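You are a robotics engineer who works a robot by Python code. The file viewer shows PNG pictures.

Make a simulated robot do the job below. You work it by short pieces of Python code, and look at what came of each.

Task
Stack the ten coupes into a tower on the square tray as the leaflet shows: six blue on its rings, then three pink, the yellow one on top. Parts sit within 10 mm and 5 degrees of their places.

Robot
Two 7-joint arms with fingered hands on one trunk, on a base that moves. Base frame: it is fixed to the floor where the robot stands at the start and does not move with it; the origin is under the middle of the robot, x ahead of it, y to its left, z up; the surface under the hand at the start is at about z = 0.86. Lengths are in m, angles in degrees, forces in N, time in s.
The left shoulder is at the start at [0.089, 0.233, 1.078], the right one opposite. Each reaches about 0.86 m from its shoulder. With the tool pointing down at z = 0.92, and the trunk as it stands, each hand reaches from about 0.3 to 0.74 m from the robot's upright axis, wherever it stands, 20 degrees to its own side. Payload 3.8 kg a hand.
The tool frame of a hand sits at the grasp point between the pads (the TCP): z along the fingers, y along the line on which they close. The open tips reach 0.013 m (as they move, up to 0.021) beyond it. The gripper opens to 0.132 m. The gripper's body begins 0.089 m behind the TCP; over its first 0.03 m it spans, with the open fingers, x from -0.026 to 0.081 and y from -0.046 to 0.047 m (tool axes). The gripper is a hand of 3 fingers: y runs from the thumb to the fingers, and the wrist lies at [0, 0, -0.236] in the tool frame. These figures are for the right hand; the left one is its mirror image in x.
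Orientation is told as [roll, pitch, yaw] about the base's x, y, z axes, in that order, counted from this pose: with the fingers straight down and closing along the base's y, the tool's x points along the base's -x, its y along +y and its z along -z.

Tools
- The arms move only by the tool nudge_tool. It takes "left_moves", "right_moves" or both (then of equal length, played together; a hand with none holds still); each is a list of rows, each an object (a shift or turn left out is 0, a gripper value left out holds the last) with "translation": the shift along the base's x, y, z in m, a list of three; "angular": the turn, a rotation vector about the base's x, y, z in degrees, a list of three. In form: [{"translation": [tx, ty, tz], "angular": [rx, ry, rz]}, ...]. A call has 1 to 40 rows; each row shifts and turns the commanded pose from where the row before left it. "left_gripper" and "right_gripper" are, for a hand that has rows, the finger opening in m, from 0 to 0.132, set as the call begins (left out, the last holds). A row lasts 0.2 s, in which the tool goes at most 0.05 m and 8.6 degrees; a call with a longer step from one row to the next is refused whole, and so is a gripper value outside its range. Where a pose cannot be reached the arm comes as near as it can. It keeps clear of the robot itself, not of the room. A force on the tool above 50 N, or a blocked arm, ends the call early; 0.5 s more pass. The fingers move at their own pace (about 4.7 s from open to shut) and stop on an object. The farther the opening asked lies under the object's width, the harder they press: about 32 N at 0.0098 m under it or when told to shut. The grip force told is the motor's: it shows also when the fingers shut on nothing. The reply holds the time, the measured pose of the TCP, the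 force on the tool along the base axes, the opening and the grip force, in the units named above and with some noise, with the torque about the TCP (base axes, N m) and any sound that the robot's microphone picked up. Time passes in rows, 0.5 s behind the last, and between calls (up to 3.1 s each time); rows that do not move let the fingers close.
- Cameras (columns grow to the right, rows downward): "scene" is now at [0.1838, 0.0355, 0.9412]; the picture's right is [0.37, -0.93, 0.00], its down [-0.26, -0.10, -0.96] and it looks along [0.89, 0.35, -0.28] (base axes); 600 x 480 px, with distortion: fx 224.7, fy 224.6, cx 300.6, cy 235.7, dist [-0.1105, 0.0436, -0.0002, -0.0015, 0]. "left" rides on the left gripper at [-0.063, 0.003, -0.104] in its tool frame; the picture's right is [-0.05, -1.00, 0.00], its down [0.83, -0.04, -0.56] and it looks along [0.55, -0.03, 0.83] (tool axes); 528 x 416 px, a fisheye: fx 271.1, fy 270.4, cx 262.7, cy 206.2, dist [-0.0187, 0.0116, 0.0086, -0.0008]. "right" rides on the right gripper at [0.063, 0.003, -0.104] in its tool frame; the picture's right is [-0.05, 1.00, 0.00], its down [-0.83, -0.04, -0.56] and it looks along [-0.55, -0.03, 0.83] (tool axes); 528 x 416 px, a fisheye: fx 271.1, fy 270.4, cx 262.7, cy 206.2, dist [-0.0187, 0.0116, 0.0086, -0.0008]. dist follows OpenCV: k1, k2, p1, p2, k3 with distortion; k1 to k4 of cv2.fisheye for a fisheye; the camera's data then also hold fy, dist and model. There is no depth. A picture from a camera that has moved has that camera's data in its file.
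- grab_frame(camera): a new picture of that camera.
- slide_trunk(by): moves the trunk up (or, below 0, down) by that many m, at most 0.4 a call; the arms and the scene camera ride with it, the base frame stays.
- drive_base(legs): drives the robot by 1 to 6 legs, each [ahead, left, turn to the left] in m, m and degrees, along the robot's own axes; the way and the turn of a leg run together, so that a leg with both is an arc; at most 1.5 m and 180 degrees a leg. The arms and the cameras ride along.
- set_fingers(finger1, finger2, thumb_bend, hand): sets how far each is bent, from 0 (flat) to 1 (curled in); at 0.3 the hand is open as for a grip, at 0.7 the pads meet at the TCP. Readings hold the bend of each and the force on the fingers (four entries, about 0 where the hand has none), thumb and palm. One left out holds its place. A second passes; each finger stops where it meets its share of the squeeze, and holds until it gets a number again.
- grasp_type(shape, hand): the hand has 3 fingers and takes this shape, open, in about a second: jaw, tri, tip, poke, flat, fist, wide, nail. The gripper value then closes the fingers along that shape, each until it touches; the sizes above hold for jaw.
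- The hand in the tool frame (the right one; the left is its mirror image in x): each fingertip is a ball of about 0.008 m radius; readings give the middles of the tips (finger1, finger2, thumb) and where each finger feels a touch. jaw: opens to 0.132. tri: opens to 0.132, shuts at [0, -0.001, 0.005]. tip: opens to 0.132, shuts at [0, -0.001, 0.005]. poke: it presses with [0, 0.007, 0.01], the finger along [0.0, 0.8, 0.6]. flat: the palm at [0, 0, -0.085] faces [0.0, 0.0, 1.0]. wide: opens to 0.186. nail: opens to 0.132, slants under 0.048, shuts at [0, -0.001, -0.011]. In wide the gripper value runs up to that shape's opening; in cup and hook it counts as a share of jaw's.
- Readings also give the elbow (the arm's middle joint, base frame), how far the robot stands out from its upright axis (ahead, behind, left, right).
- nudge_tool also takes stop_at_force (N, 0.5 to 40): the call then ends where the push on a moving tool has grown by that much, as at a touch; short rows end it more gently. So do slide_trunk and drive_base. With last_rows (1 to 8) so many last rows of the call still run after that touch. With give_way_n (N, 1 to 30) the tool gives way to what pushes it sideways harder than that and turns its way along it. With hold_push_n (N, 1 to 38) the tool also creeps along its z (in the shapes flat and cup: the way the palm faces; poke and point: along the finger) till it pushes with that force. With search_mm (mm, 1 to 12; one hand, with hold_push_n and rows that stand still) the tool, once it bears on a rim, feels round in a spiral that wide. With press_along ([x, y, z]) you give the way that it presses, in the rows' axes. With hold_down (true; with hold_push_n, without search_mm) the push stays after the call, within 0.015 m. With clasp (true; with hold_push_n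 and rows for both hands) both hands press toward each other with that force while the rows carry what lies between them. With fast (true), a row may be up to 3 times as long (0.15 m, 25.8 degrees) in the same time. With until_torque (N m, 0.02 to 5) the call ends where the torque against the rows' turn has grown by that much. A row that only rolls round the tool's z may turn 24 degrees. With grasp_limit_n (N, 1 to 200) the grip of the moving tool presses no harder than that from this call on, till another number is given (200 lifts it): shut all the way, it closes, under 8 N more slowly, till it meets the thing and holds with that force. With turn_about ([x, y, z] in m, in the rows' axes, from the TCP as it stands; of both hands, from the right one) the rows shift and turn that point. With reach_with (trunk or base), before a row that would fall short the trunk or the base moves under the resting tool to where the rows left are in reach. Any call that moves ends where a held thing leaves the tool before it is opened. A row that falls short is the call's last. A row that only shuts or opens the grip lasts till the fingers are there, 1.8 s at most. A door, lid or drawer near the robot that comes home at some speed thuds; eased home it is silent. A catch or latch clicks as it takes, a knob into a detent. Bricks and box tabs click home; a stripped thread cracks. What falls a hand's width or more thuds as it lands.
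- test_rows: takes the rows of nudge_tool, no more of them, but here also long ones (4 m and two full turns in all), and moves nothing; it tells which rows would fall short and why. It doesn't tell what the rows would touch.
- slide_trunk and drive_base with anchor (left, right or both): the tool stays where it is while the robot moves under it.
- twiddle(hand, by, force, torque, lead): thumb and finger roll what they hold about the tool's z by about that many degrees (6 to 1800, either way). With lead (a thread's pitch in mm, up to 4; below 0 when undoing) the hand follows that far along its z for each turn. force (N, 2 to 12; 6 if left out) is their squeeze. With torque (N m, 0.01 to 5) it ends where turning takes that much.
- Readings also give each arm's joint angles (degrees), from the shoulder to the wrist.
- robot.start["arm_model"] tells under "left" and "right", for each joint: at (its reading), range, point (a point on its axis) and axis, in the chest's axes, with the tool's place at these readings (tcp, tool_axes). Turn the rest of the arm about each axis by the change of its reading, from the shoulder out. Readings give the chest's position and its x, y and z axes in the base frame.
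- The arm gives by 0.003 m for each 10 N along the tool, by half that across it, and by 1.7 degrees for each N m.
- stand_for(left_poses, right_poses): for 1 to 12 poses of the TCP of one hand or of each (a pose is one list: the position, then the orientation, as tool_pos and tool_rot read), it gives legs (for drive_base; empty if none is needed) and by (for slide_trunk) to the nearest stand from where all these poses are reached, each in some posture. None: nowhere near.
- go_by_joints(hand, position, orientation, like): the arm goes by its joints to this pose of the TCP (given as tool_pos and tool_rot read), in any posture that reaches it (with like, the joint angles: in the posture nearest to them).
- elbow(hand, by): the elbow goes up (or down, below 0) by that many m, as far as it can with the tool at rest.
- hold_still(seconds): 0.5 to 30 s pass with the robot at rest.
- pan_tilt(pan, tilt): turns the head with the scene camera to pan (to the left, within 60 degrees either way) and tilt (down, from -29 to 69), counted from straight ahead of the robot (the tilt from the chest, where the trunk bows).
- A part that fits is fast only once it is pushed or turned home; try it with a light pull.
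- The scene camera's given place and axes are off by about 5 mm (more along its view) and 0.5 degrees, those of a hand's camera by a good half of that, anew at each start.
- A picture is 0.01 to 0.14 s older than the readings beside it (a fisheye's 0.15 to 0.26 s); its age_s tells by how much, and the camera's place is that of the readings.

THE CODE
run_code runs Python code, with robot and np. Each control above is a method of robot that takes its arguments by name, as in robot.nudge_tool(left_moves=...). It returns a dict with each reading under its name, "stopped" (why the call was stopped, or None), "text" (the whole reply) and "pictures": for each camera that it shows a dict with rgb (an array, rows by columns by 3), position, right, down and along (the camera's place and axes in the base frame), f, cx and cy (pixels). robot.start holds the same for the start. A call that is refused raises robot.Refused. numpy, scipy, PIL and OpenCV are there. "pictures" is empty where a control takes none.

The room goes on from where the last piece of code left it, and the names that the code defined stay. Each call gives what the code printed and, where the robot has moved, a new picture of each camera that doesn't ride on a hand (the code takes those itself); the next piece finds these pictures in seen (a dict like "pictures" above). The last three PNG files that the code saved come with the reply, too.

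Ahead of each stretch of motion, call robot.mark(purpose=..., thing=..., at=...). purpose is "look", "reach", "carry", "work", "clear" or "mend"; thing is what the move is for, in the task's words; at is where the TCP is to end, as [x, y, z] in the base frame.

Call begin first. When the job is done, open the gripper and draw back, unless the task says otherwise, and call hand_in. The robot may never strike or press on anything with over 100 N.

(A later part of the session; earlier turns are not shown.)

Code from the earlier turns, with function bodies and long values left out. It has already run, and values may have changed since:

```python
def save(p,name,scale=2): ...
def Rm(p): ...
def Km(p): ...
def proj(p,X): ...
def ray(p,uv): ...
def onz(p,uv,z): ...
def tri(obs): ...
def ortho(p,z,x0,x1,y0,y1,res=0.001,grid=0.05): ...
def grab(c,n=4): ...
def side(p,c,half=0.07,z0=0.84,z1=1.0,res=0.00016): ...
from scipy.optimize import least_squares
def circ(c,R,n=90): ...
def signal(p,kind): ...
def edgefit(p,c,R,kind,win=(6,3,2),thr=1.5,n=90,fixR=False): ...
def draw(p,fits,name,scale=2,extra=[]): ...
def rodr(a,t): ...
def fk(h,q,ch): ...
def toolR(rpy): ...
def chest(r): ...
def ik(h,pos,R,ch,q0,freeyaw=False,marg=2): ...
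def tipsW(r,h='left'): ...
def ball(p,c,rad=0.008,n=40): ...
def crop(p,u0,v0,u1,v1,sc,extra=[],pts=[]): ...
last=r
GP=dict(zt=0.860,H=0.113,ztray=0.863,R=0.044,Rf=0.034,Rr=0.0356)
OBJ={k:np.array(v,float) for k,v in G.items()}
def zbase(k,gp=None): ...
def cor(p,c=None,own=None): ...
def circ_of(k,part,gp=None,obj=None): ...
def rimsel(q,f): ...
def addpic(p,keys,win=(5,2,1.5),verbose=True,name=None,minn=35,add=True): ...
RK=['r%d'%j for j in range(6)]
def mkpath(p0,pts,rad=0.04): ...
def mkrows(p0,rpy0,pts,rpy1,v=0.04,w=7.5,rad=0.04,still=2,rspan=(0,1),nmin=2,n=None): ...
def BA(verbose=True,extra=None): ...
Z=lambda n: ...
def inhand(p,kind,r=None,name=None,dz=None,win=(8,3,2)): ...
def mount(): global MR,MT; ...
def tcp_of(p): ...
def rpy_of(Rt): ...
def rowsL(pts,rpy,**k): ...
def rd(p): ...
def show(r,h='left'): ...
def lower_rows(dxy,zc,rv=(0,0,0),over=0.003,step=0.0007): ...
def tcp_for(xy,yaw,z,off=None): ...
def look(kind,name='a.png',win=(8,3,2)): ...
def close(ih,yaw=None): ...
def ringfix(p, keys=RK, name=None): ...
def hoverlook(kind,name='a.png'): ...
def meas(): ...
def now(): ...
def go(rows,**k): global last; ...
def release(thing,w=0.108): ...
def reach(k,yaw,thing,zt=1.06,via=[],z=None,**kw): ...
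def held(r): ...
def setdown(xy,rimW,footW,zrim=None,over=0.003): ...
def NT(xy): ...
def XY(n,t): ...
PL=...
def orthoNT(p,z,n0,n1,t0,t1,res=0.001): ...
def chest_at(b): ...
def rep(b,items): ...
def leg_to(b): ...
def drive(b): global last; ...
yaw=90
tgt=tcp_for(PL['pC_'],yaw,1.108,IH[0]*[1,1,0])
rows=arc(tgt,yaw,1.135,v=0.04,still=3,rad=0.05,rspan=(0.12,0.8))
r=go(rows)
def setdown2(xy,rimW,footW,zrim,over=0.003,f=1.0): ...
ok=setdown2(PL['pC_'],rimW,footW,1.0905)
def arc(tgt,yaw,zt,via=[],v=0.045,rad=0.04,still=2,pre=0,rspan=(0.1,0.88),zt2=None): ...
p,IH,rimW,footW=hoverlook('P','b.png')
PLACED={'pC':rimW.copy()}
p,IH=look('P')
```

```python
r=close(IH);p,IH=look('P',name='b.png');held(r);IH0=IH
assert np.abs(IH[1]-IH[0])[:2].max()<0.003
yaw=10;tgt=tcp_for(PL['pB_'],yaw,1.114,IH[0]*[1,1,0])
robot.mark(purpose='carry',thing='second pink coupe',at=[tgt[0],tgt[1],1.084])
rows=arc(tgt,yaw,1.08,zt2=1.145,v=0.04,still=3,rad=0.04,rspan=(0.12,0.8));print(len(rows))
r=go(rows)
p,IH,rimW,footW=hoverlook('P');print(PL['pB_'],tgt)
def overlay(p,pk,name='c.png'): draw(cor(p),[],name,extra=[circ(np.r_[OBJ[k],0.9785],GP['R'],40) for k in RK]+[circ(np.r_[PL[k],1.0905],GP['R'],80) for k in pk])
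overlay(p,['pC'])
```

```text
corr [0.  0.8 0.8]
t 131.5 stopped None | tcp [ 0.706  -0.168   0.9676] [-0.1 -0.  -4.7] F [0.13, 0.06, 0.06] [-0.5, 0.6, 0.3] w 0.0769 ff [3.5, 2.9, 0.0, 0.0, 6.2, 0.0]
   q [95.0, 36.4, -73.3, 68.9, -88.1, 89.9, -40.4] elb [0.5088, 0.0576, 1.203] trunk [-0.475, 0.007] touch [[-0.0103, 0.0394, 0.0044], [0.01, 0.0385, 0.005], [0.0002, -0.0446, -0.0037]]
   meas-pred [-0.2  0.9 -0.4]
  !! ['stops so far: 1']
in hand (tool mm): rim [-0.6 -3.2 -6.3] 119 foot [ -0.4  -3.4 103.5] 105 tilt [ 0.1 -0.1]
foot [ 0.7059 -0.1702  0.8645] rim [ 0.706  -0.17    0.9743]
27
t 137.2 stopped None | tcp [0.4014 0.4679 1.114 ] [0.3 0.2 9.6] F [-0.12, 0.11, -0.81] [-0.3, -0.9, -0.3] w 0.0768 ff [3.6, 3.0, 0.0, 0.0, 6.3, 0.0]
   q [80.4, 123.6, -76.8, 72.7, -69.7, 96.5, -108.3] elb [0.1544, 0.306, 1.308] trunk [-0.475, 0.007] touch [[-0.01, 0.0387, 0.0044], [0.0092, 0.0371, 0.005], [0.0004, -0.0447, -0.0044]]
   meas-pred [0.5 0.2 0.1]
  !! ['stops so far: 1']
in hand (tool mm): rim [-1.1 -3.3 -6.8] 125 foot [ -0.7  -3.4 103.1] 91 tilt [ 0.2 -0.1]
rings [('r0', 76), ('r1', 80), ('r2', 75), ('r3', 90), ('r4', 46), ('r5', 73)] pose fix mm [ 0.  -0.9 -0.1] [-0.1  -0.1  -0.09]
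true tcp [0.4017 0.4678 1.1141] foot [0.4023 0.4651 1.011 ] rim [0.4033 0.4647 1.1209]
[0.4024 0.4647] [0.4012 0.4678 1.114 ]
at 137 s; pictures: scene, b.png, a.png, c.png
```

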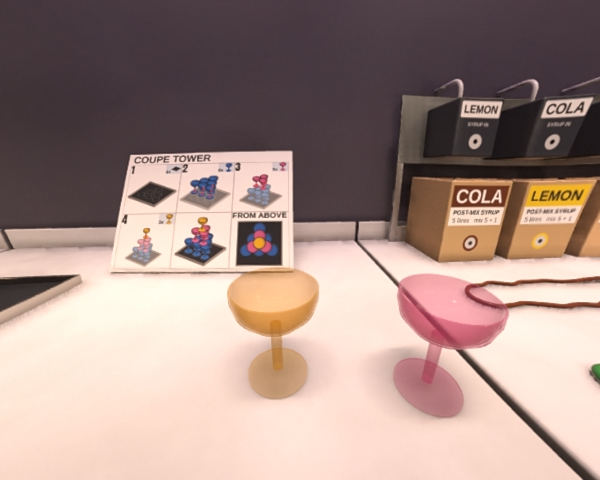

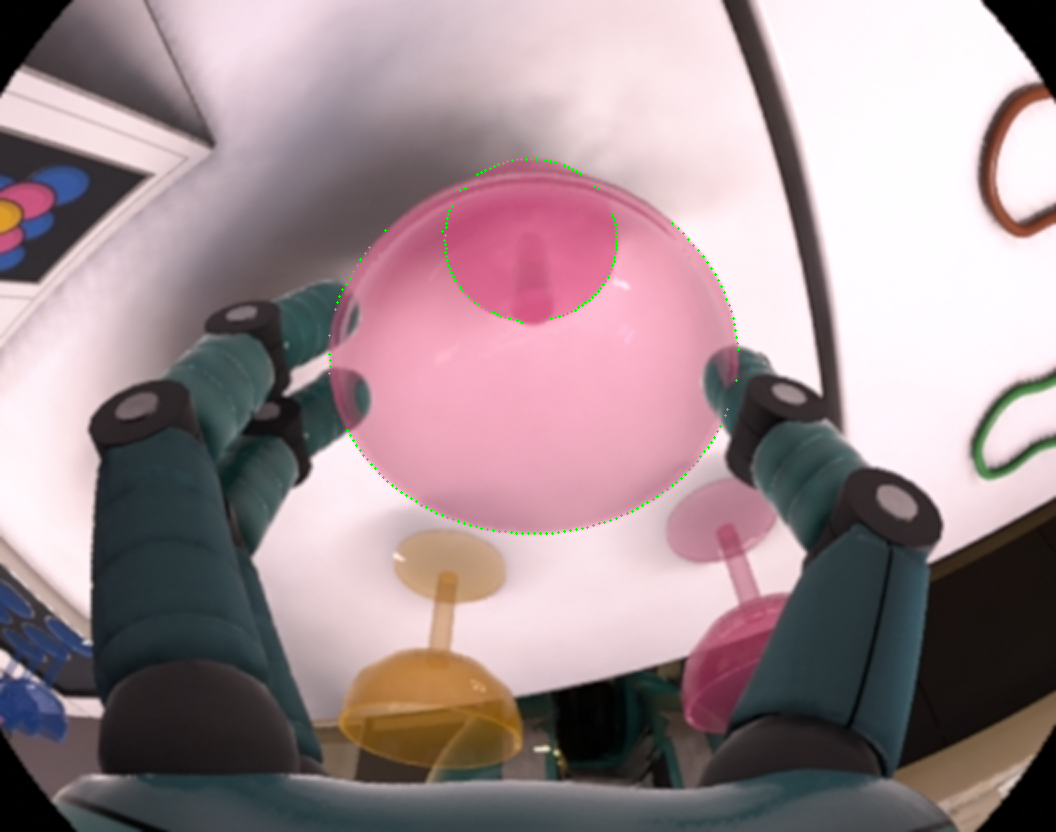

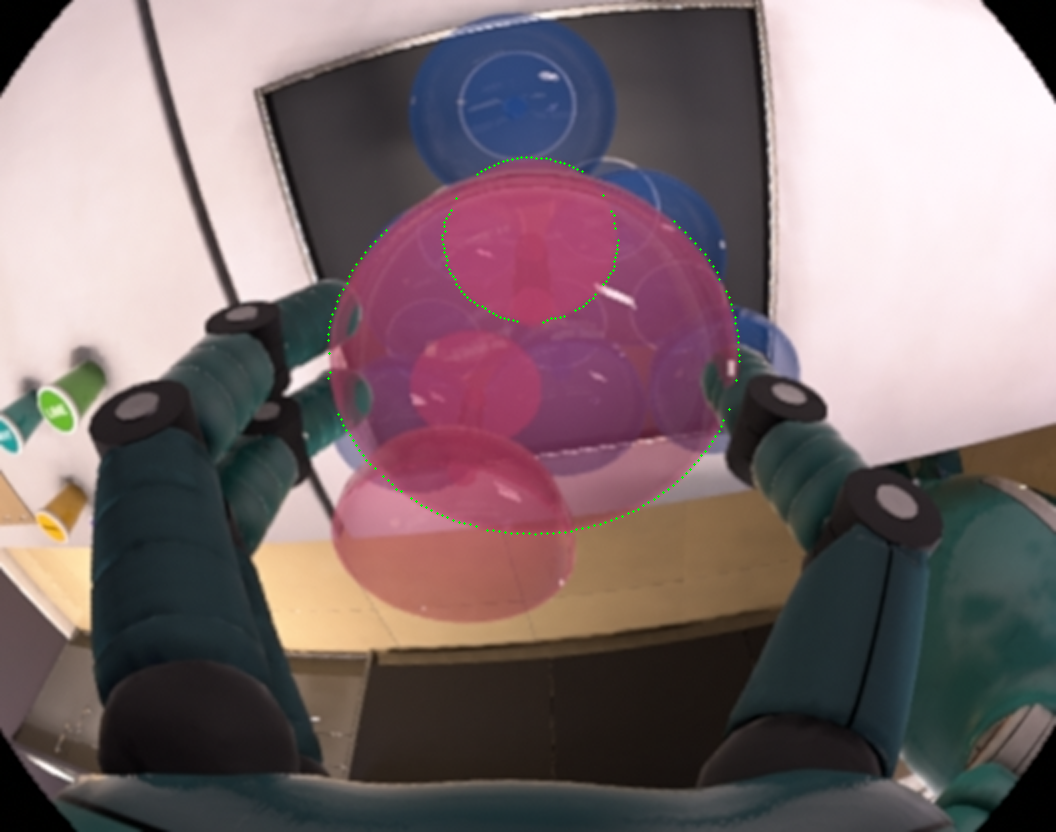

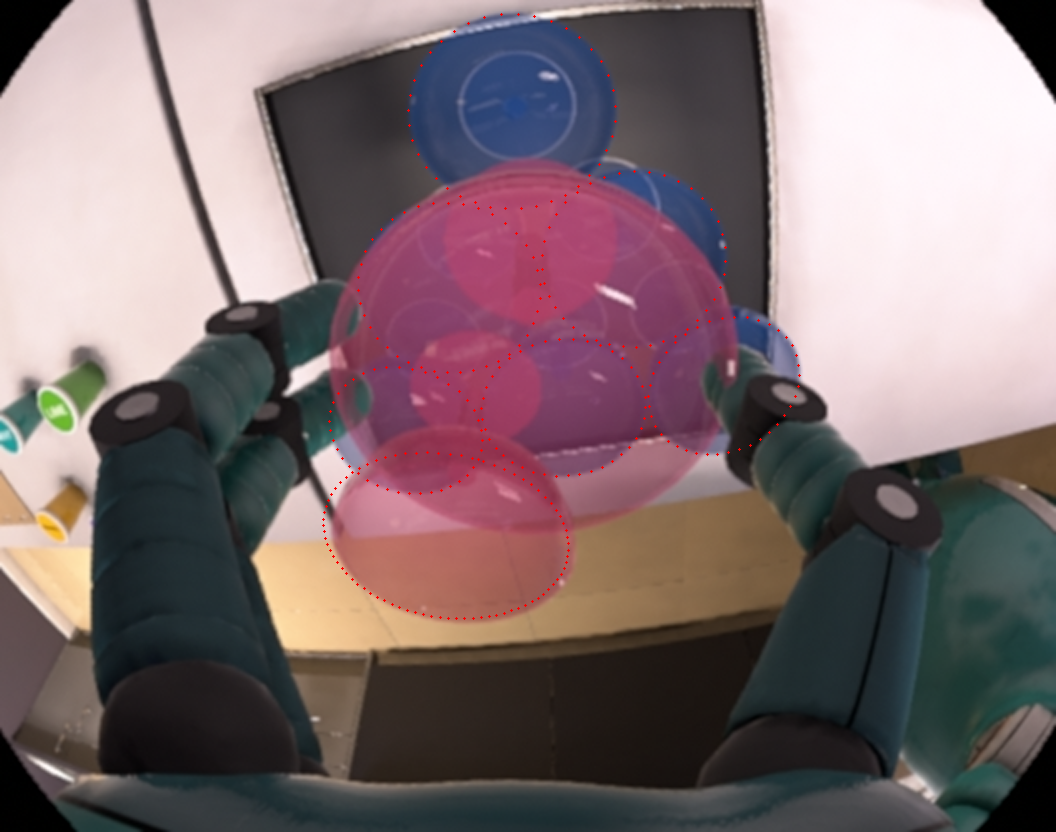

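```python
def rimfit(p,xy,z,kind,freez=False,win=(6,3,2),both=False):
    q=cor(p);f=edgefit(q,[*xy,z],GP['R'],kind,win=win,fixR=True,n=180,thr=1.0)
    if f is None: return None
    pts=f['pts'][rimsel(q,f)]
    if len(pts)<15: return None
    s=least_squares(lambda a:np.r_[np.linalg.norm(onz(q,pts,a[2])[:,:2]-a[:2],axis=1)-(GP['R']-0.0001),(a[2]-z)*(0.01 if freez else 10)],[*xy,z],loss='soft_l1',f_scale=0.0003).x
    return s,len(pts)
s=rimfit(p,PL['pC']+[-0.001,-0.002],1.0905,'P');print('pC',s,(s[0][:2]-PL['pC'])*1e3)
ok=setdown2(PL['pB_'],rimW,footW,1.091)
p,IH,rimW,footW=hoverlook('P');print(PL['pB_'],ok)
s=rimfit(p,PL['pC']+[-0.001,-0.002],1.0905,'P');print('pC',s,(s[0][:2]-PL['pC'])*1e3)
overlay(p,['pC','pB'])
```

```text
pC (array([0.3109, 0.4729, 1.0905]), 104) [-2.287  -3.0272]
d [-0.9  0.1] zc 1.0842 rv [-0.2 -0.5  0. ]
t 140.3 stopped stopped in row 13 (left hand): the force on the tool changed by as much as was asked; the commanded pose now lies on the row's line, as far along as the tool got | tcp [0.4008 0.4668 1.0844] [-0.2 -0.4  9.6] F None [-0.3, 0.5, 1.4] w 0.0768 ff [3.5, 3.0, 0.0, 0.0, 6.3, 0.0]
   q [79.1, 124.7, -81.4, 76.0, -67.0, 90.2, -108.2] elb [0.1485, 0.3061, 1.3062] trunk [-0.476, 0.006] touch [[-0.0092, 0.0391, 0.004], [0.0084, 0.0383, 0.0052], [0.0003, -0.0444, -0.0042]]
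   meas-pred [ 0.3 -1.1  3.2]
  !! ['stops so far: 1']
in hand (tool mm): rim [-1.1 -3.1 -7.1] 97 foot [ -0.5  -3.3 102.7] 94 tilt [ 0.3 -0.1]
rings [('r0', 73), ('r1', 79), ('r2', 62), ('r3', 86), ('r4', 63), ('r5', 70)] pose fix mm [ 0.5 -1.   0.1] [-0.02 -0.2  -0.13]
true tcp [0.4008 0.4665 1.0849] foot [0.4026 0.4636 0.9822] rim [0.4023 0.4636 1.092 ]
[0.4024 0.4647] True
pC (array([0.3076, 0.4717, 1.0905]), 61) [-5.6024 -4.2763]
at 140 s; pictures: scene, a.png, c.png
```

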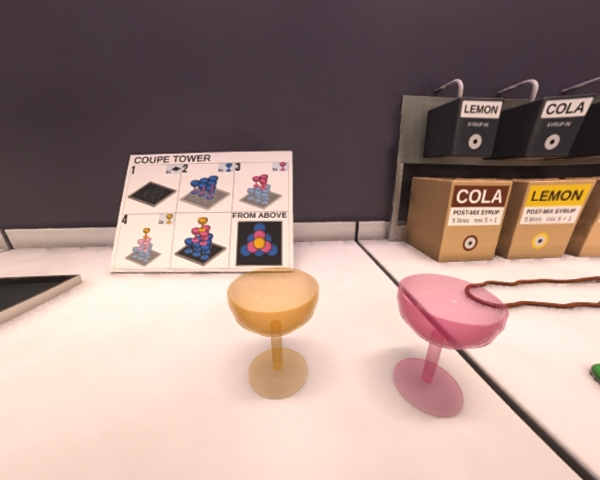

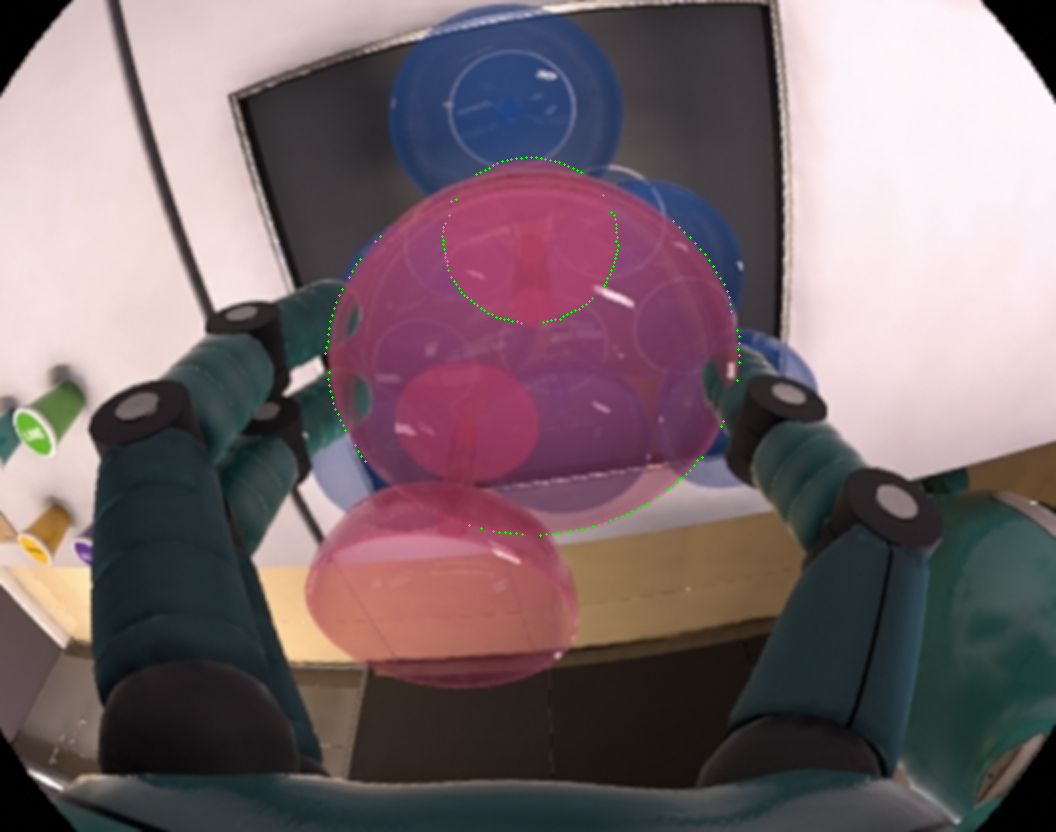

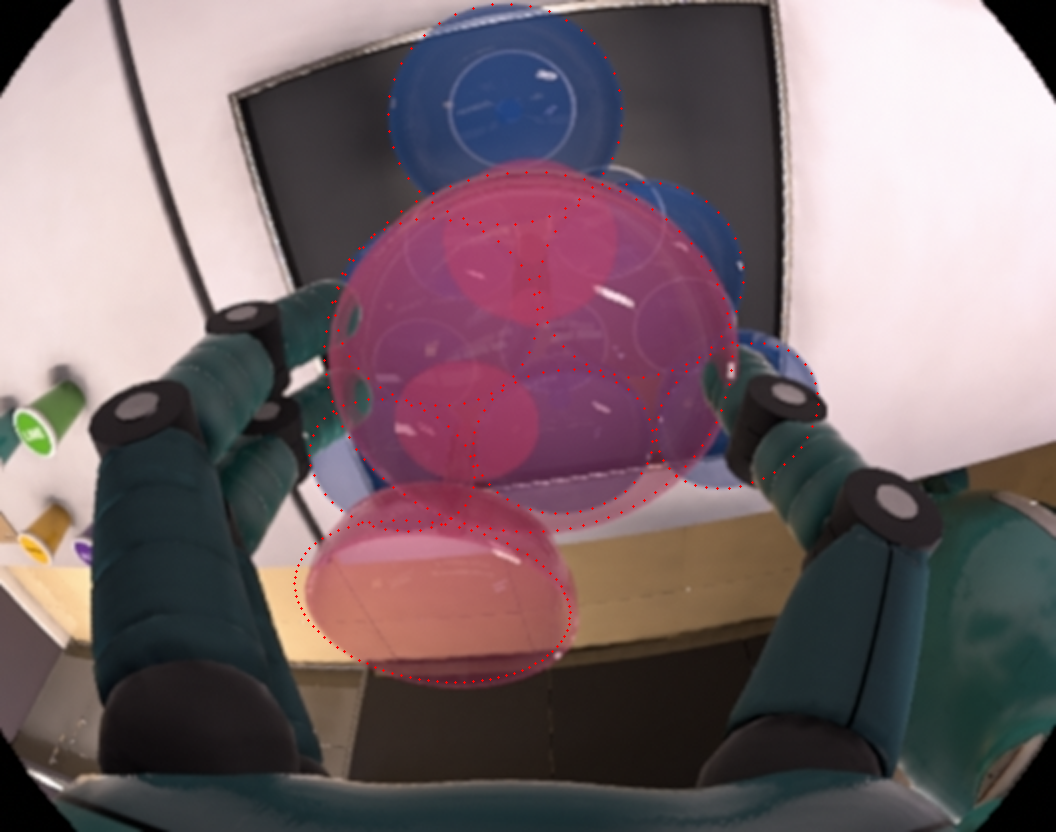

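```python
def footfit(p,xy,z,kind):
    f=edgefit(cor(p),[*xy,z],GP['Rf']-0.0002,kind,win=(5,2,1.5),fixR=True,n=120,thr=0.7)
    return None if f is None else (f['c'],f['n'])
def report(p,keys,z=1.091,kind='P',off={}):
    for k in keys:
        g=PL[k]+off.get(k,[0,0]);a=rimfit(p,g,z,kind);b=rimfit(p,g,z,kind,True);c=footfit(p,g,z-0.11,kind)
        print(k,'rim',None if a is None else (((a[0][:2]-PL[k])*1e3).round(1),a[1]),'free',None if b is None else (((b[0]-np.r_[PL[k],z])*1e3).round(1)),'foot',None if c is None else (((c[0][:2]-PL[k])*1e3).round(1),c[1]))
OFF={'pC':[-0.002,-0.003]}
report(p,['pC','pB'],off=OFF)
release('second pink coupe')
p,IH,rimW,footW=hoverlook('P','a.png');PLACED['pB']=rimW.copy()
report(p,['pC','pB'],off=OFF);overlay(p,['pC','pB'])
```

```text
pC rim (array([-4.6, -4.1]), 61) free [-4.9 -4.1 -0.2] foot (array([-1.2, -2.9]), 78)
pB rim (array([ 0. , -1.4]), 84) free [ 0.2 -1.3  0.4] foot (array([ 0.2, -1.1]), 93)
t 142.2 stopped None | tcp [0.4008 0.4668 1.0843] [-0.2 -0.4  9.6] F [0.09, -0.21, -0.07] [0.0, 0.6, -0.8] w 0.1077 ff [0.1, 0.0, 0.0, 0.0, 0.0, 0.1]
   q [79.1, 124.7, -81.4, 76.0, -67.0, 90.2, -108.3] elb [0.1485, 0.3061, 1.3062] trunk [-0.476, 0.006] touch None
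   meas-pred [ 0.   0.1 -0.1]
  !! ['stops so far: 1']
in hand (tool mm): rim [-1.2 -3.6 -7.1] 114 foot [ -0.4  -3.2 102.7] 91 tilt [0.4 0.2]
rings [('r0', 78), ('r1', 81), ('r2', 65), ('r3', 85), ('r4', 55), ('r5', 73)] pose fix mm [ 0.2 -0.4  0. ] [ 0.01 -0.08 -0.08]
true tcp [0.4006 0.4669 1.0847] foot [0.4024 0.4638 0.9819] rim [0.4023 0.4635 1.0918]
pC rim (array([-4.5, -3.8]), 57) free [-3.9 -3.7  0.3] foot (array([-1.2, -2.6]), 79)
pB rim (array([ 0.2, -1.2]), 98) free [ 0.3 -1.1  0.4] foot (array([ 0.2, -0.9]), 84)
at 142 s; pictures: scene, a.png, c.png
```

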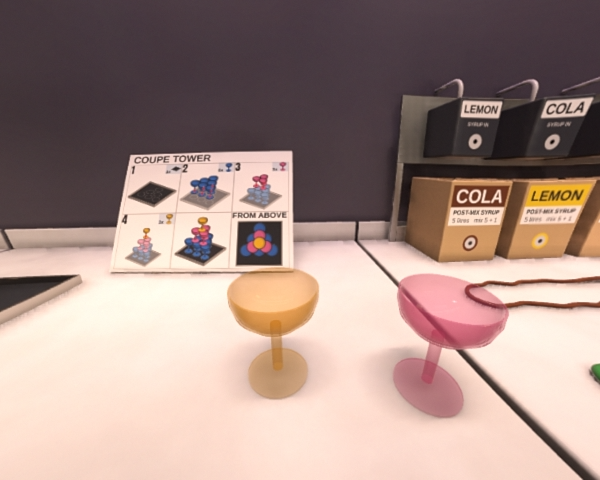

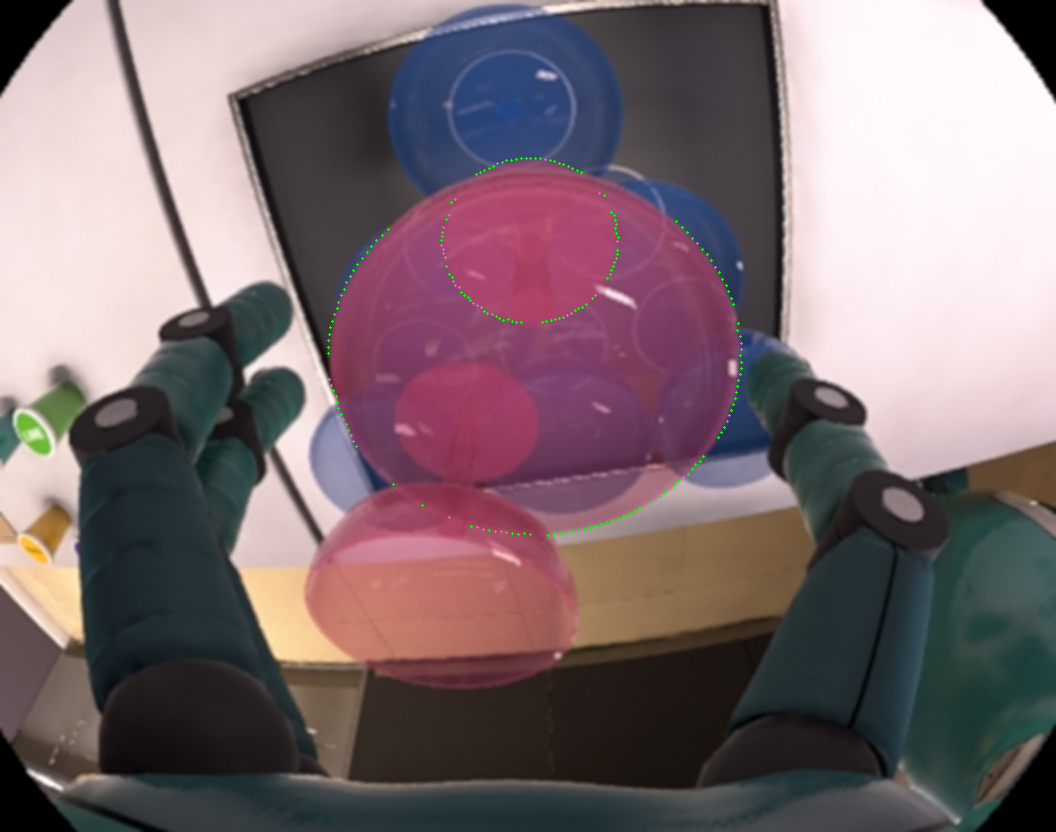

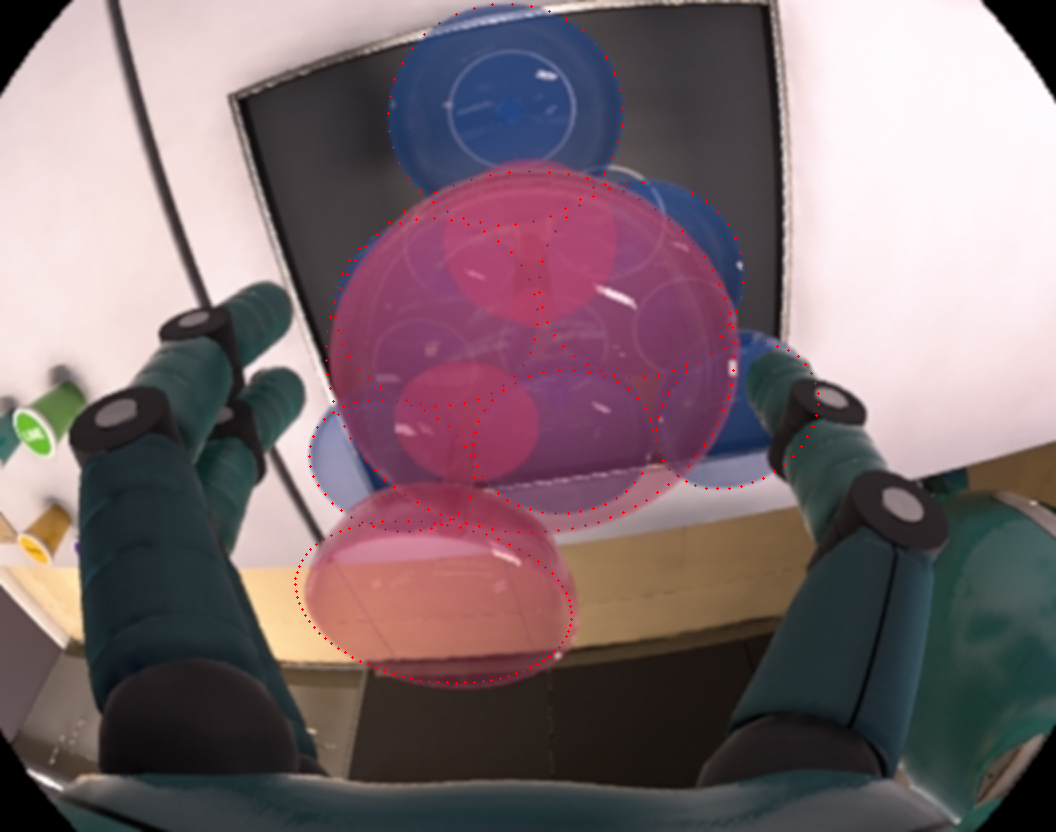

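```python
reach('P1',10,'third pink coupe',zt=1.17,zt2=1.06,rspan=(0.1,0.88))
p,IH=look('P')
r=close(IH);p,IH=look('P',name='b.png');held(r);IH0=IH
assert np.abs(IH[1]-IH[0])[:2].max()<0.003
yaw=82.4;tgt=tcp_for(PL['pA']+[0,-0.003],yaw,1.116,IH[0]*[1,1,0])
robot.mark(purpose='carry',thing='third pink coupe',at=[tgt[0],tgt[1],1.084])
rows=arc(tgt,yaw,1.125,zt2=1.145,v=0.04,still=3,rad=0.04,rspan=(0.15,0.8));print(len(rows))
r=go(rows)
p,IH,rimW,footW=hoverlook('P');print(PL['pA_'],tgt)
report(p,['pC','pB'],off=OFF);overlay(p,['pC','pB'])
```

```text
t 147.5 stopped None | tcp [ 0.5435 -0.278   0.9705] [-0.1 -0.2  9.9] F [-0.27, 0.28, 0.21] [-0.9, -0.1, 0.1] w 0.1077 ff [0.0, 0.0, 0.1, 0.0, 0.0, 0.0]
   q [97.6, 30.3, -73.6, 97.5, -87.7, 89.2, 9.4] elb [0.5105, 0.0197, 1.2093] trunk [-0.476, 0.006] touch None
   meas-pred [-1.4 -1.   3. ]
  !! ['stops so far: 1']
tgt [ 0.5449 -0.2769  0.9675] [ 0.5454 -0.2799]
in hand (tool mm): rim [-2.7 -1.5 -2.3] 115 foot [ -2.4  -1.5 107.5] 104 tilt [0.2 0. ]
foot [ 0.5464 -0.2788  0.862 ] rim [ 0.5462 -0.2787  0.9719]
corr [ 2.4  1.9 -3.7]
t 149.2 stopped None | tcp [ 0.5463 -0.276   0.9667] [-0.1 -0.1  9.9] F [-0.13, -0.03, 0.32] [0.5, -0.3, -0.1] w 0.0766 ff [3.3, 3.1, 0.0, 0.1, 6.4, 0.1]
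   q [97.1, 30.5, -73.9, 97.2, -88.1, 88.9, 8.7] elb [0.5099, 0.0222, 1.2045] trunk [-0.476, 0.006] touch [[-0.0099, 0.0377, 0.0039], [0.0107, 0.0377, 0.0055], [0.001, -0.0459, -0.005]]
   meas-pred [ 0.8  0.1 -0.4]
  !! ['stops so far: 1']
in hand (tool mm): rim [ 0.5 -3.4 -7.6] 78 foot [  0.9  -3.6 102.3] 103 tilt [ 0.2 -0.1]
foot [ 0.547  -0.2799  0.8638] rim [ 0.5471 -0.2797  0.9737]
28
t 154.9 stopped None | tcp [0.3448 0.3915 1.1153] [ 0.3  0.3 82.3] F [0.38, -0.11, -0.39] [0.5, -0.2, -1.1] w 0.0766 ff [3.5, 3.2, 0.0, 0.1, 6.4, 0.0]
   q [89.5, 138.5, -80.4, 98.9, -68.9, 97.2, -23.7] elb [0.073, 0.2854, 1.3048] trunk [-0.476, 0.006] touch [[-0.01, 0.038, 0.0035], [0.0111, 0.0379, 0.0055], [0.0008, -0.045, -0.0047]]
   meas-pred [ 0.8  0.6 -1.8]
  !! ['stops so far: 1']
in hand (tool mm): rim [-0.1 -3.1 -8. ] 108 foot [  0.5  -4.  101.8] 78 tilt [ 0.3 -0.4]
rings [('r0', 53), ('r1', 64), ('r2', 65), ('r3', 47)] pose fix mm [-1.1  0.1 -1.2] [-0.04  0.02 -0.08]
true tcp [0.3447 0.392  1.1131] foot [0.348  0.3905 1.0113] rim [0.3479 0.3917 1.1211]
[0.3477 0.393 ] [0.3445 0.3913 1.116 ]
pC rim (array([-1.7, -2.9]), 98) free [-1.8 -2.9 -0. ] foot (array([-2.3, -2.7]), 71)
pB rim (array([-0.2, -1.3]), 79) free [-0.6 -1.1  0.7] foot (array([ 0.6, -0.8]), 74)
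at 155 s; pictures: scene, b.png, a.png, c.png
```

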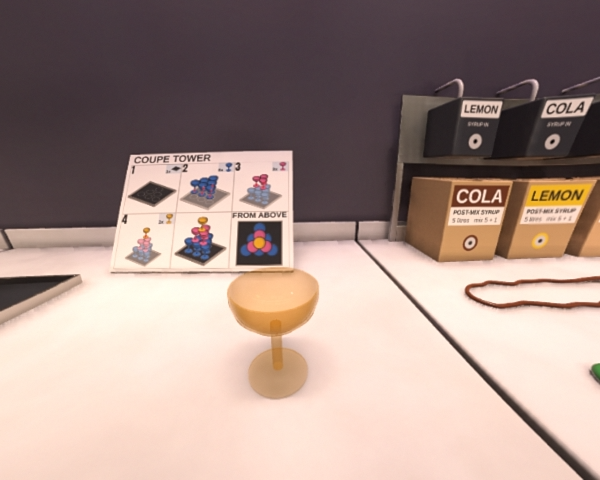

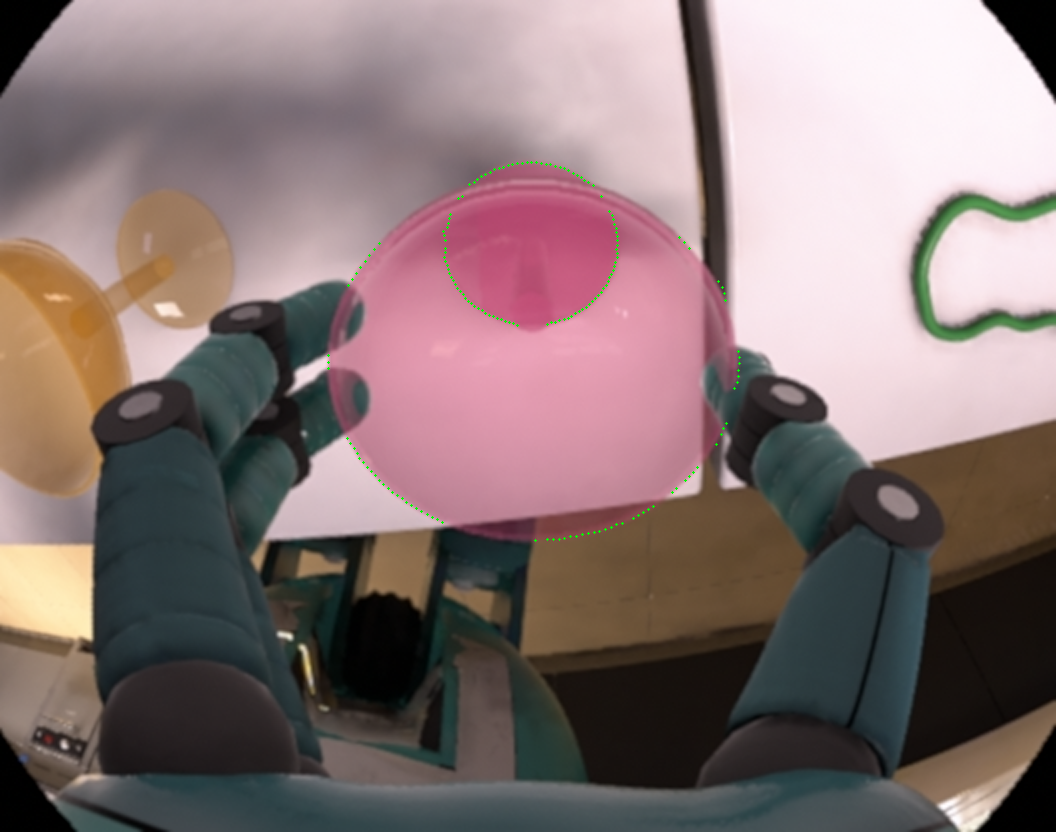

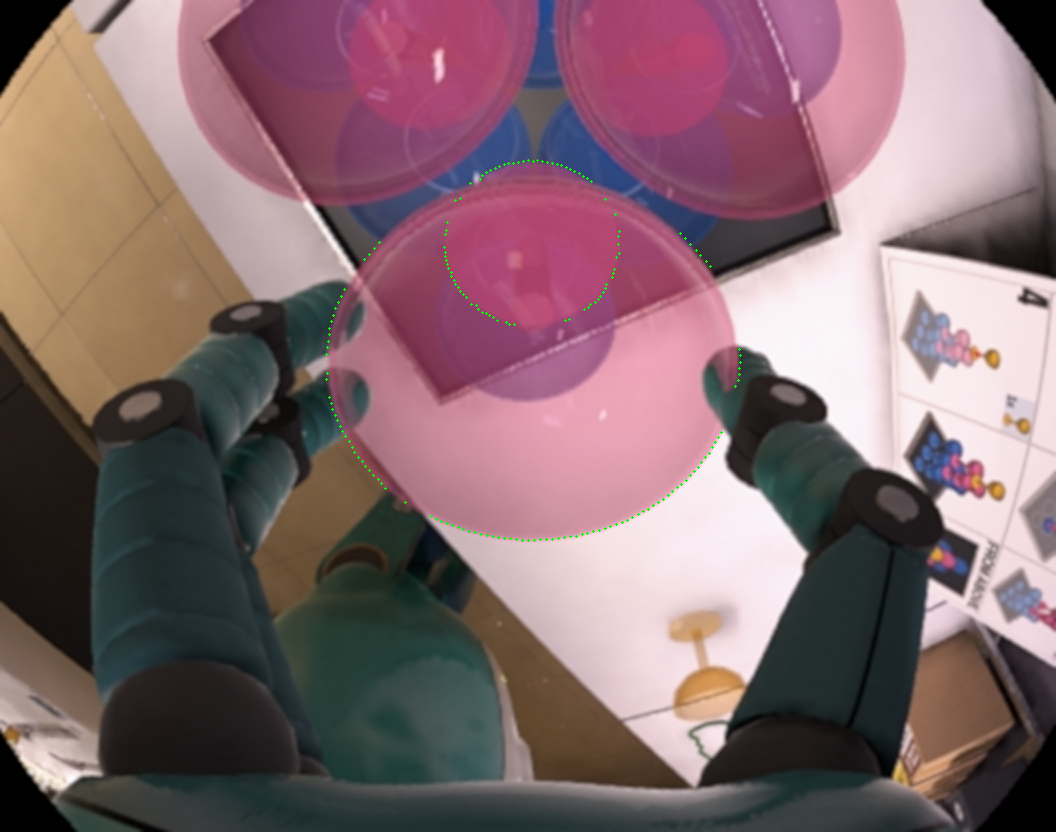

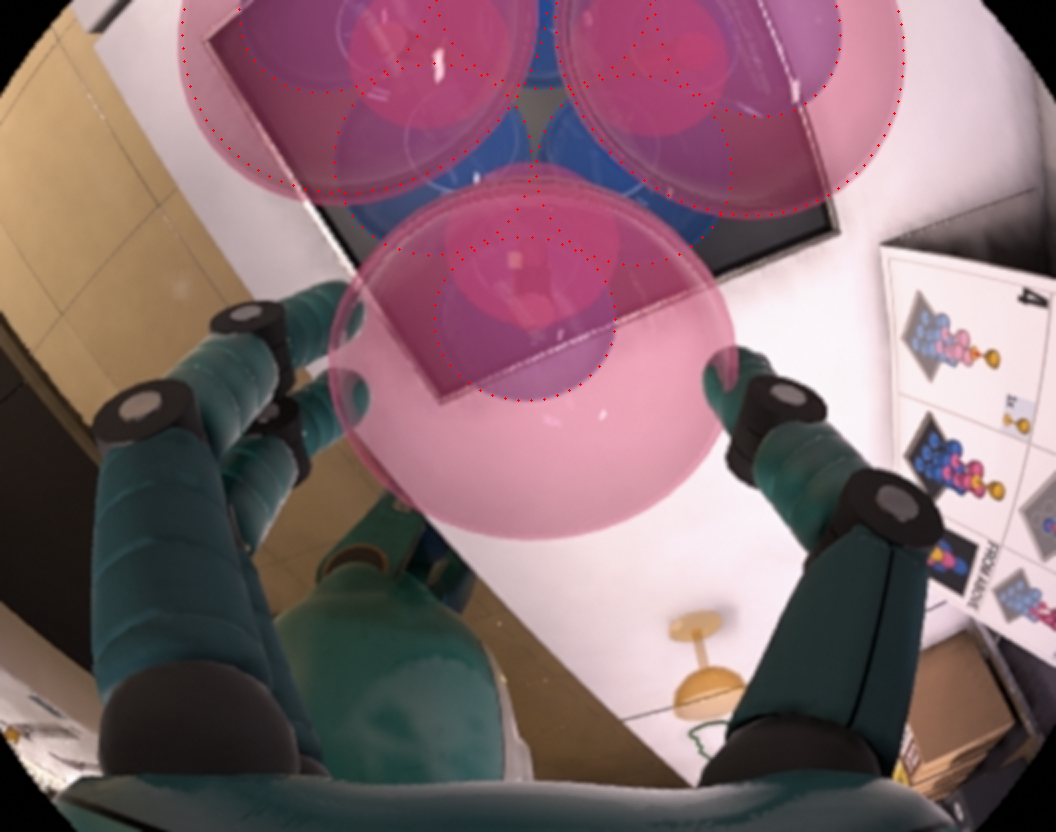

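```python
ok=setdown2(PL['pA']+[0.0003,-0.002],rimW,footW,1.0912)
p,IH,rimW,footW=hoverlook('P');print(PL['pA'],ok)
OFF['pA']=[0,-0.002]
report(p,['pC','pB','pA'],off=OFF)
assert ok and np.linalg.norm(rimW[:2]-PL['pA'])<0.005
release('third pink coupe')
p,IH,rimW,footW=hoverlook('P')
report(p,['pC','pB','pA'],off=OFF);overlay(p,['pC','pB','pA'])
b=last['robot x, y, heading']
T,e=now()
for z in(1.22,1.235,1.25,1.265):
    print(z,robot.test_rows(left_moves=[{'translation':[0,0,z-T[2]]},{'translation':[*(PL['top']-T[:2]),0]},{'translation':[0,0,1.195-z]}])['text'].split('\n')[0])
```

```text
d [ 0.2 -0.4] zc 1.0854 rv [0.6 0.1 0. ]
t 158.1 stopped stopped in row 13 (left hand): the force on the tool changed by as much as was asked; the commanded pose now lies on the row's line, as far along as the tool got | tcp [0.3458 0.3914 1.0848] [ 0.6 -0.2 82.9] F None [-0.5, -0.8, 0.0] w 0.0766 ff [3.5, 3.4, 0.0, 0.0, 6.4, 0.0]
   q [88.5, 139.2, -84.8, 101.9, -69.7, 91.5, -22.8] elb [0.0691, 0.2825, 1.3041] trunk [-0.476, 0.006] touch [[-0.0108, 0.0385, 0.0049], [0.0111, 0.0383, 0.0049], [0.0007, -0.0452, -0.0059]]
   meas-pred [0.8 0.2 2.4]
  !! ['stops so far: 1']
in hand (tool mm): rim [-0.  -3.2 -8.1] 123 foot [  0.7  -3.9 101.8] 77 tilt [ 0.4 -0.4]
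rings [('r0', 68), ('r1', 61), ('r2', 58), ('r3', 55), ('r5', 40)] pose fix mm [ 0.1 -0.3 -1.6] [ 0.02 -0.16 -0.14]
true tcp [0.3457 0.3916 1.0832] foot [0.3483 0.3908 0.9814] rim [0.3489 0.3912 1.0913]
[0.3478 0.3934] True
pC rim (array([-0.8, -2.7]), 92) free [-0.7 -2.7  0.2] foot (array([-1.9, -2.5]), 53)
pB rim (array([ 0.3, -0.9]), 68) free [ 0.  -0.8  0.4] foot (array([ 0.8, -0.8]), 56)
pA rim (array([ 0.8, -2.3]), 120) free [ 0.8 -2.2  0.1] foot (array([ 0.4, -2.7]), 80)
t 160.0 stopped None | tcp [0.3458 0.3914 1.0848] [ 0.6 -0.2 82.9] F [0.02, -0.1, 0.08] [0.0, 0.0, 0.4] w 0.1071 ff [0.1, 0.1, 0.1, 0.0, 0.0, 0.1]
   q [88.5, 139.2, -84.8, 101.9, -69.7, 91.5, -22.8] elb [0.0691, 0.2825, 1.3041] trunk [-0.476, 0.006] touch None
   meas-pred [ 0.1  0.  -0.1]
  !! ['stops so far: 1']
in hand (tool mm): rim [ 0.4 -3.3 -7.9] 123 foot [  0.8  -3.7 102. ] 71 tilt [ 0.2 -0.2]
rings [('r0', 72), ('r1', 62), ('r2', 60), ('r3', 50), ('r5', 40)] pose fix mm [-0.1  0.1 -1.5] [-0.04 -0.11 -0.15]
true tcp [0.3456 0.3918 1.0834] foot [0.348  0.3909 0.9814] rim [0.349  0.391  1.0912]
pC rim (array([-1. , -2.5]), 92) free [-0.8 -2.5  0.3] foot (array([-1.9, -2.4]), 51)
pB rim (array([ 0.4, -0.8]), 68) free [ 0.  -0.6  0.5] foot (array([ 0.8, -0.8]), 57)
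pA rim (array([ 0.8, -2.5]), 133) free [ 0.8 -2.5  0.1] foot (array([ 0. , -2.7]), 69)
1.22 every row is in reach
1.235 every row is in reach
1.25 every row is in reach
1.265 every row is in reach
at 160 s; pictures: scene, a.png, c.png
```

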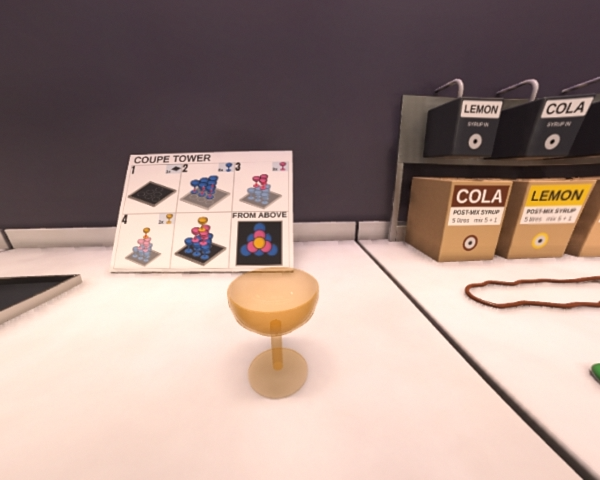

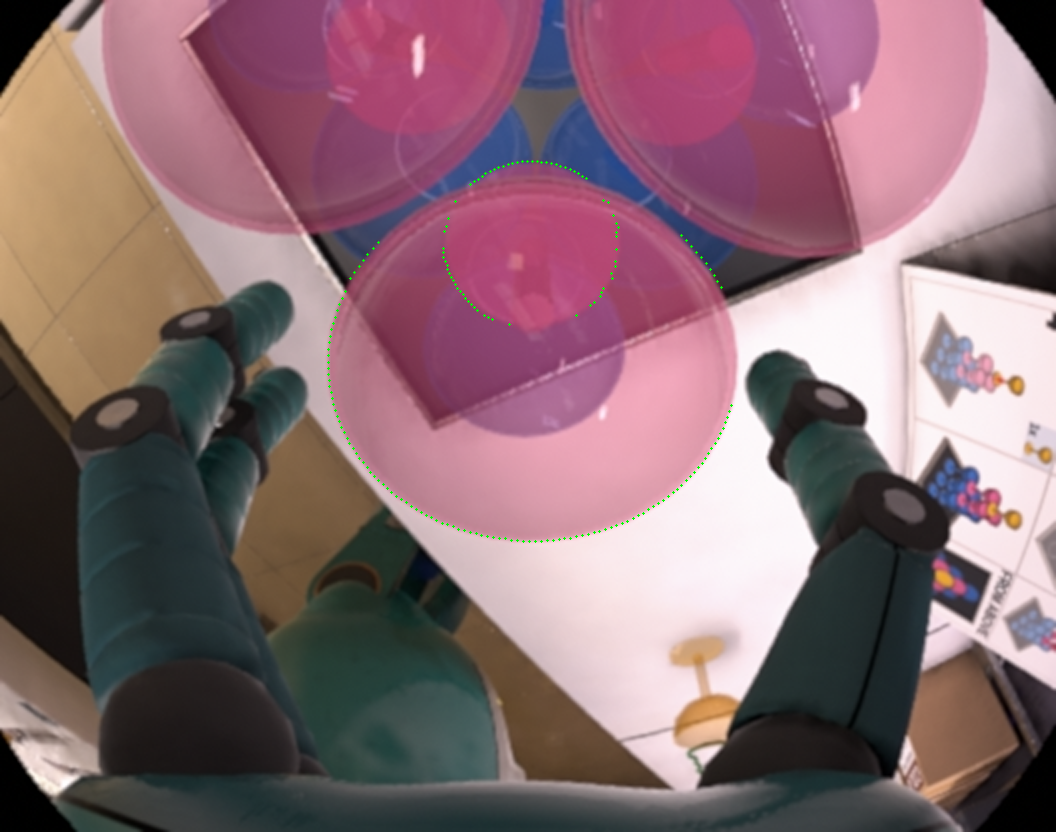

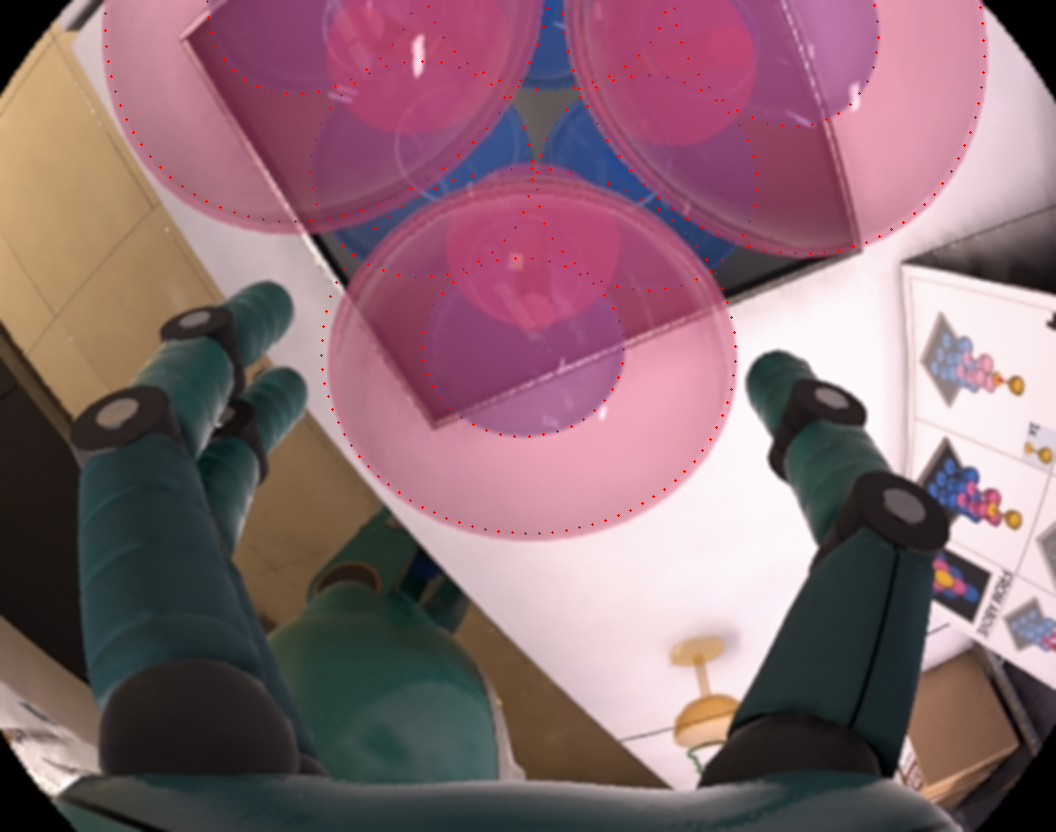

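```python
reach('Y',20,'yellow coupe',zt=1.17,zt2=1.06,rspan=(0.12,0.88))
p,IH=look('Y')
r=close(IH);p,IH=look('Y',name='b.png');held(r);IH0=IH
assert np.abs(IH[1]-IH[0])[:2].max()<0.003
yaw=82;TOP=PL['top']+[0,-0.001];tgt=tcp_for(TOP,yaw,1.22,IH[0]*[1,1,0])
robot.mark(purpose='carry',thing='yellow coupe',at=[tgt[0],tgt[1],1.196])
T,e=now()
rows=rowsL([[T[0],T[1],1.06],[0.44,0.19,1.232],[0.41,0.275,1.232]],[0,0,70],v=0.04,rad=[0.05,0.08],still=1,rspan=(0.12,1));print(len(rows))
r=go(rows)
p,IH=look('Y');p2=ringfix(p);report(p2,['pC','pB','pA'],off=OFF);overlay(p2,['pC','pB','pA'])
```

```text
t 164.3 stopped None | tcp [ 0.5113 -0.1178  0.9673] [-0.2 -0.  19.8] F [0.36, 0.46, 0.1] [1.0, -0.3, 0.2] w 0.1075 ff [0.0, 0.0, 0.0, 0.0, 0.0, 0.1]
   q [89.1, 58.9, -70.8, 124.0, -86.8, 87.6, 16.1] elb [0.46, 0.1791, 1.2135] trunk [-0.476, 0.006] touch None
   meas-pred [-1.5 -2.3 -0.4]
  !! ['stops so far: 1']
tgt [ 0.5119 -0.1169  0.9675] [ 0.5129 -0.1197]
in hand (tool mm): rim [-3.4 -2.4 -5.7] 147 foot [ -3.3  -2.3 104.2] 99 tilt [0.1 0.1]
foot [ 0.5139 -0.1207  0.8623] rim [ 0.5138 -0.1204  0.9722]
corr [ 3.   1.7 -0.3]
t 166.0 stopped None | tcp [ 0.5141 -0.116   0.9671] [-0.1 -0.  19.8] F [0.32, 0.13, 0.56] [-0.5, -0.7, 0.1] w 0.078 ff [3.0, 3.5, 0.1, 0.0, 6.2, 0.0]
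   q [89.0, 59.3, -70.8, 123.5, -86.8, 87.5, 15.3] elb [0.461, 0.18, 1.2131] trunk [-0.476, 0.006] touch [[-0.0098, 0.0394, 0.0058], [0.0087, 0.0389, 0.0051], [0.0009, -0.045, -0.0046]]
   meas-pred [-0.5  0.5  0.3]
  !! ['stops so far: 1']
in hand (tool mm): rim [ 0.8 -2.1 -5.5] 114 foot [  1.   -1.9 104.4] 99 tilt [0.1 0.1]
foot [ 0.5132 -0.1178  0.8637] rim [ 0.5132 -0.1179  0.9735]
18
t 169.2 stopped None | tcp [0.4462 0.1654 1.2117] [ 0.2 -0.2 57. ] F None [-0.2, 0.4, -0.4] w 0.0778 ff [3.0, 3.6, 0.1, 0.1, 6.4, 0.0]
   q [97.9, 109.9, -51.9, 112.2, -57.3, 115.6, 4.7] elb [0.2212, 0.3053, 1.3083] trunk [-0.476, 0.006] touch [[-0.0098, 0.0392, 0.0053], [0.0093, 0.0395, 0.0048], [0.0011, -0.0461, -0.0042]]
   meas-pred [  36.2 -109.6  -20.3]
  !! ['left hand out of reach, approached as far as the arm can: row 13 (row 13: joint 6 at its end (1 is at the shoulder); short by 0.025 m and 3.0 degrees)', 'stops so far: 1']
in hand (tool mm): rim [ 0.6 -1.9 -6.4] 99 foot [  0.6  -2.3 103.5] 105 tilt [ 0.  -0.2]
foot [0.4472 0.1632 1.1087] rim [0.4471 0.163  1.2185]
rings [('r0', 90), ('r2', 47)] pose fix mm [ 0.2 -0.2 -0.2] [0.01 0.   0.05]
pC rim None free None foot None
pB rim None free None foot None
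pA rim None free None foot (array([ 0.4, -5.4]), 42)
at 169 s; pictures: scene, b.png, a.png, c.png
```

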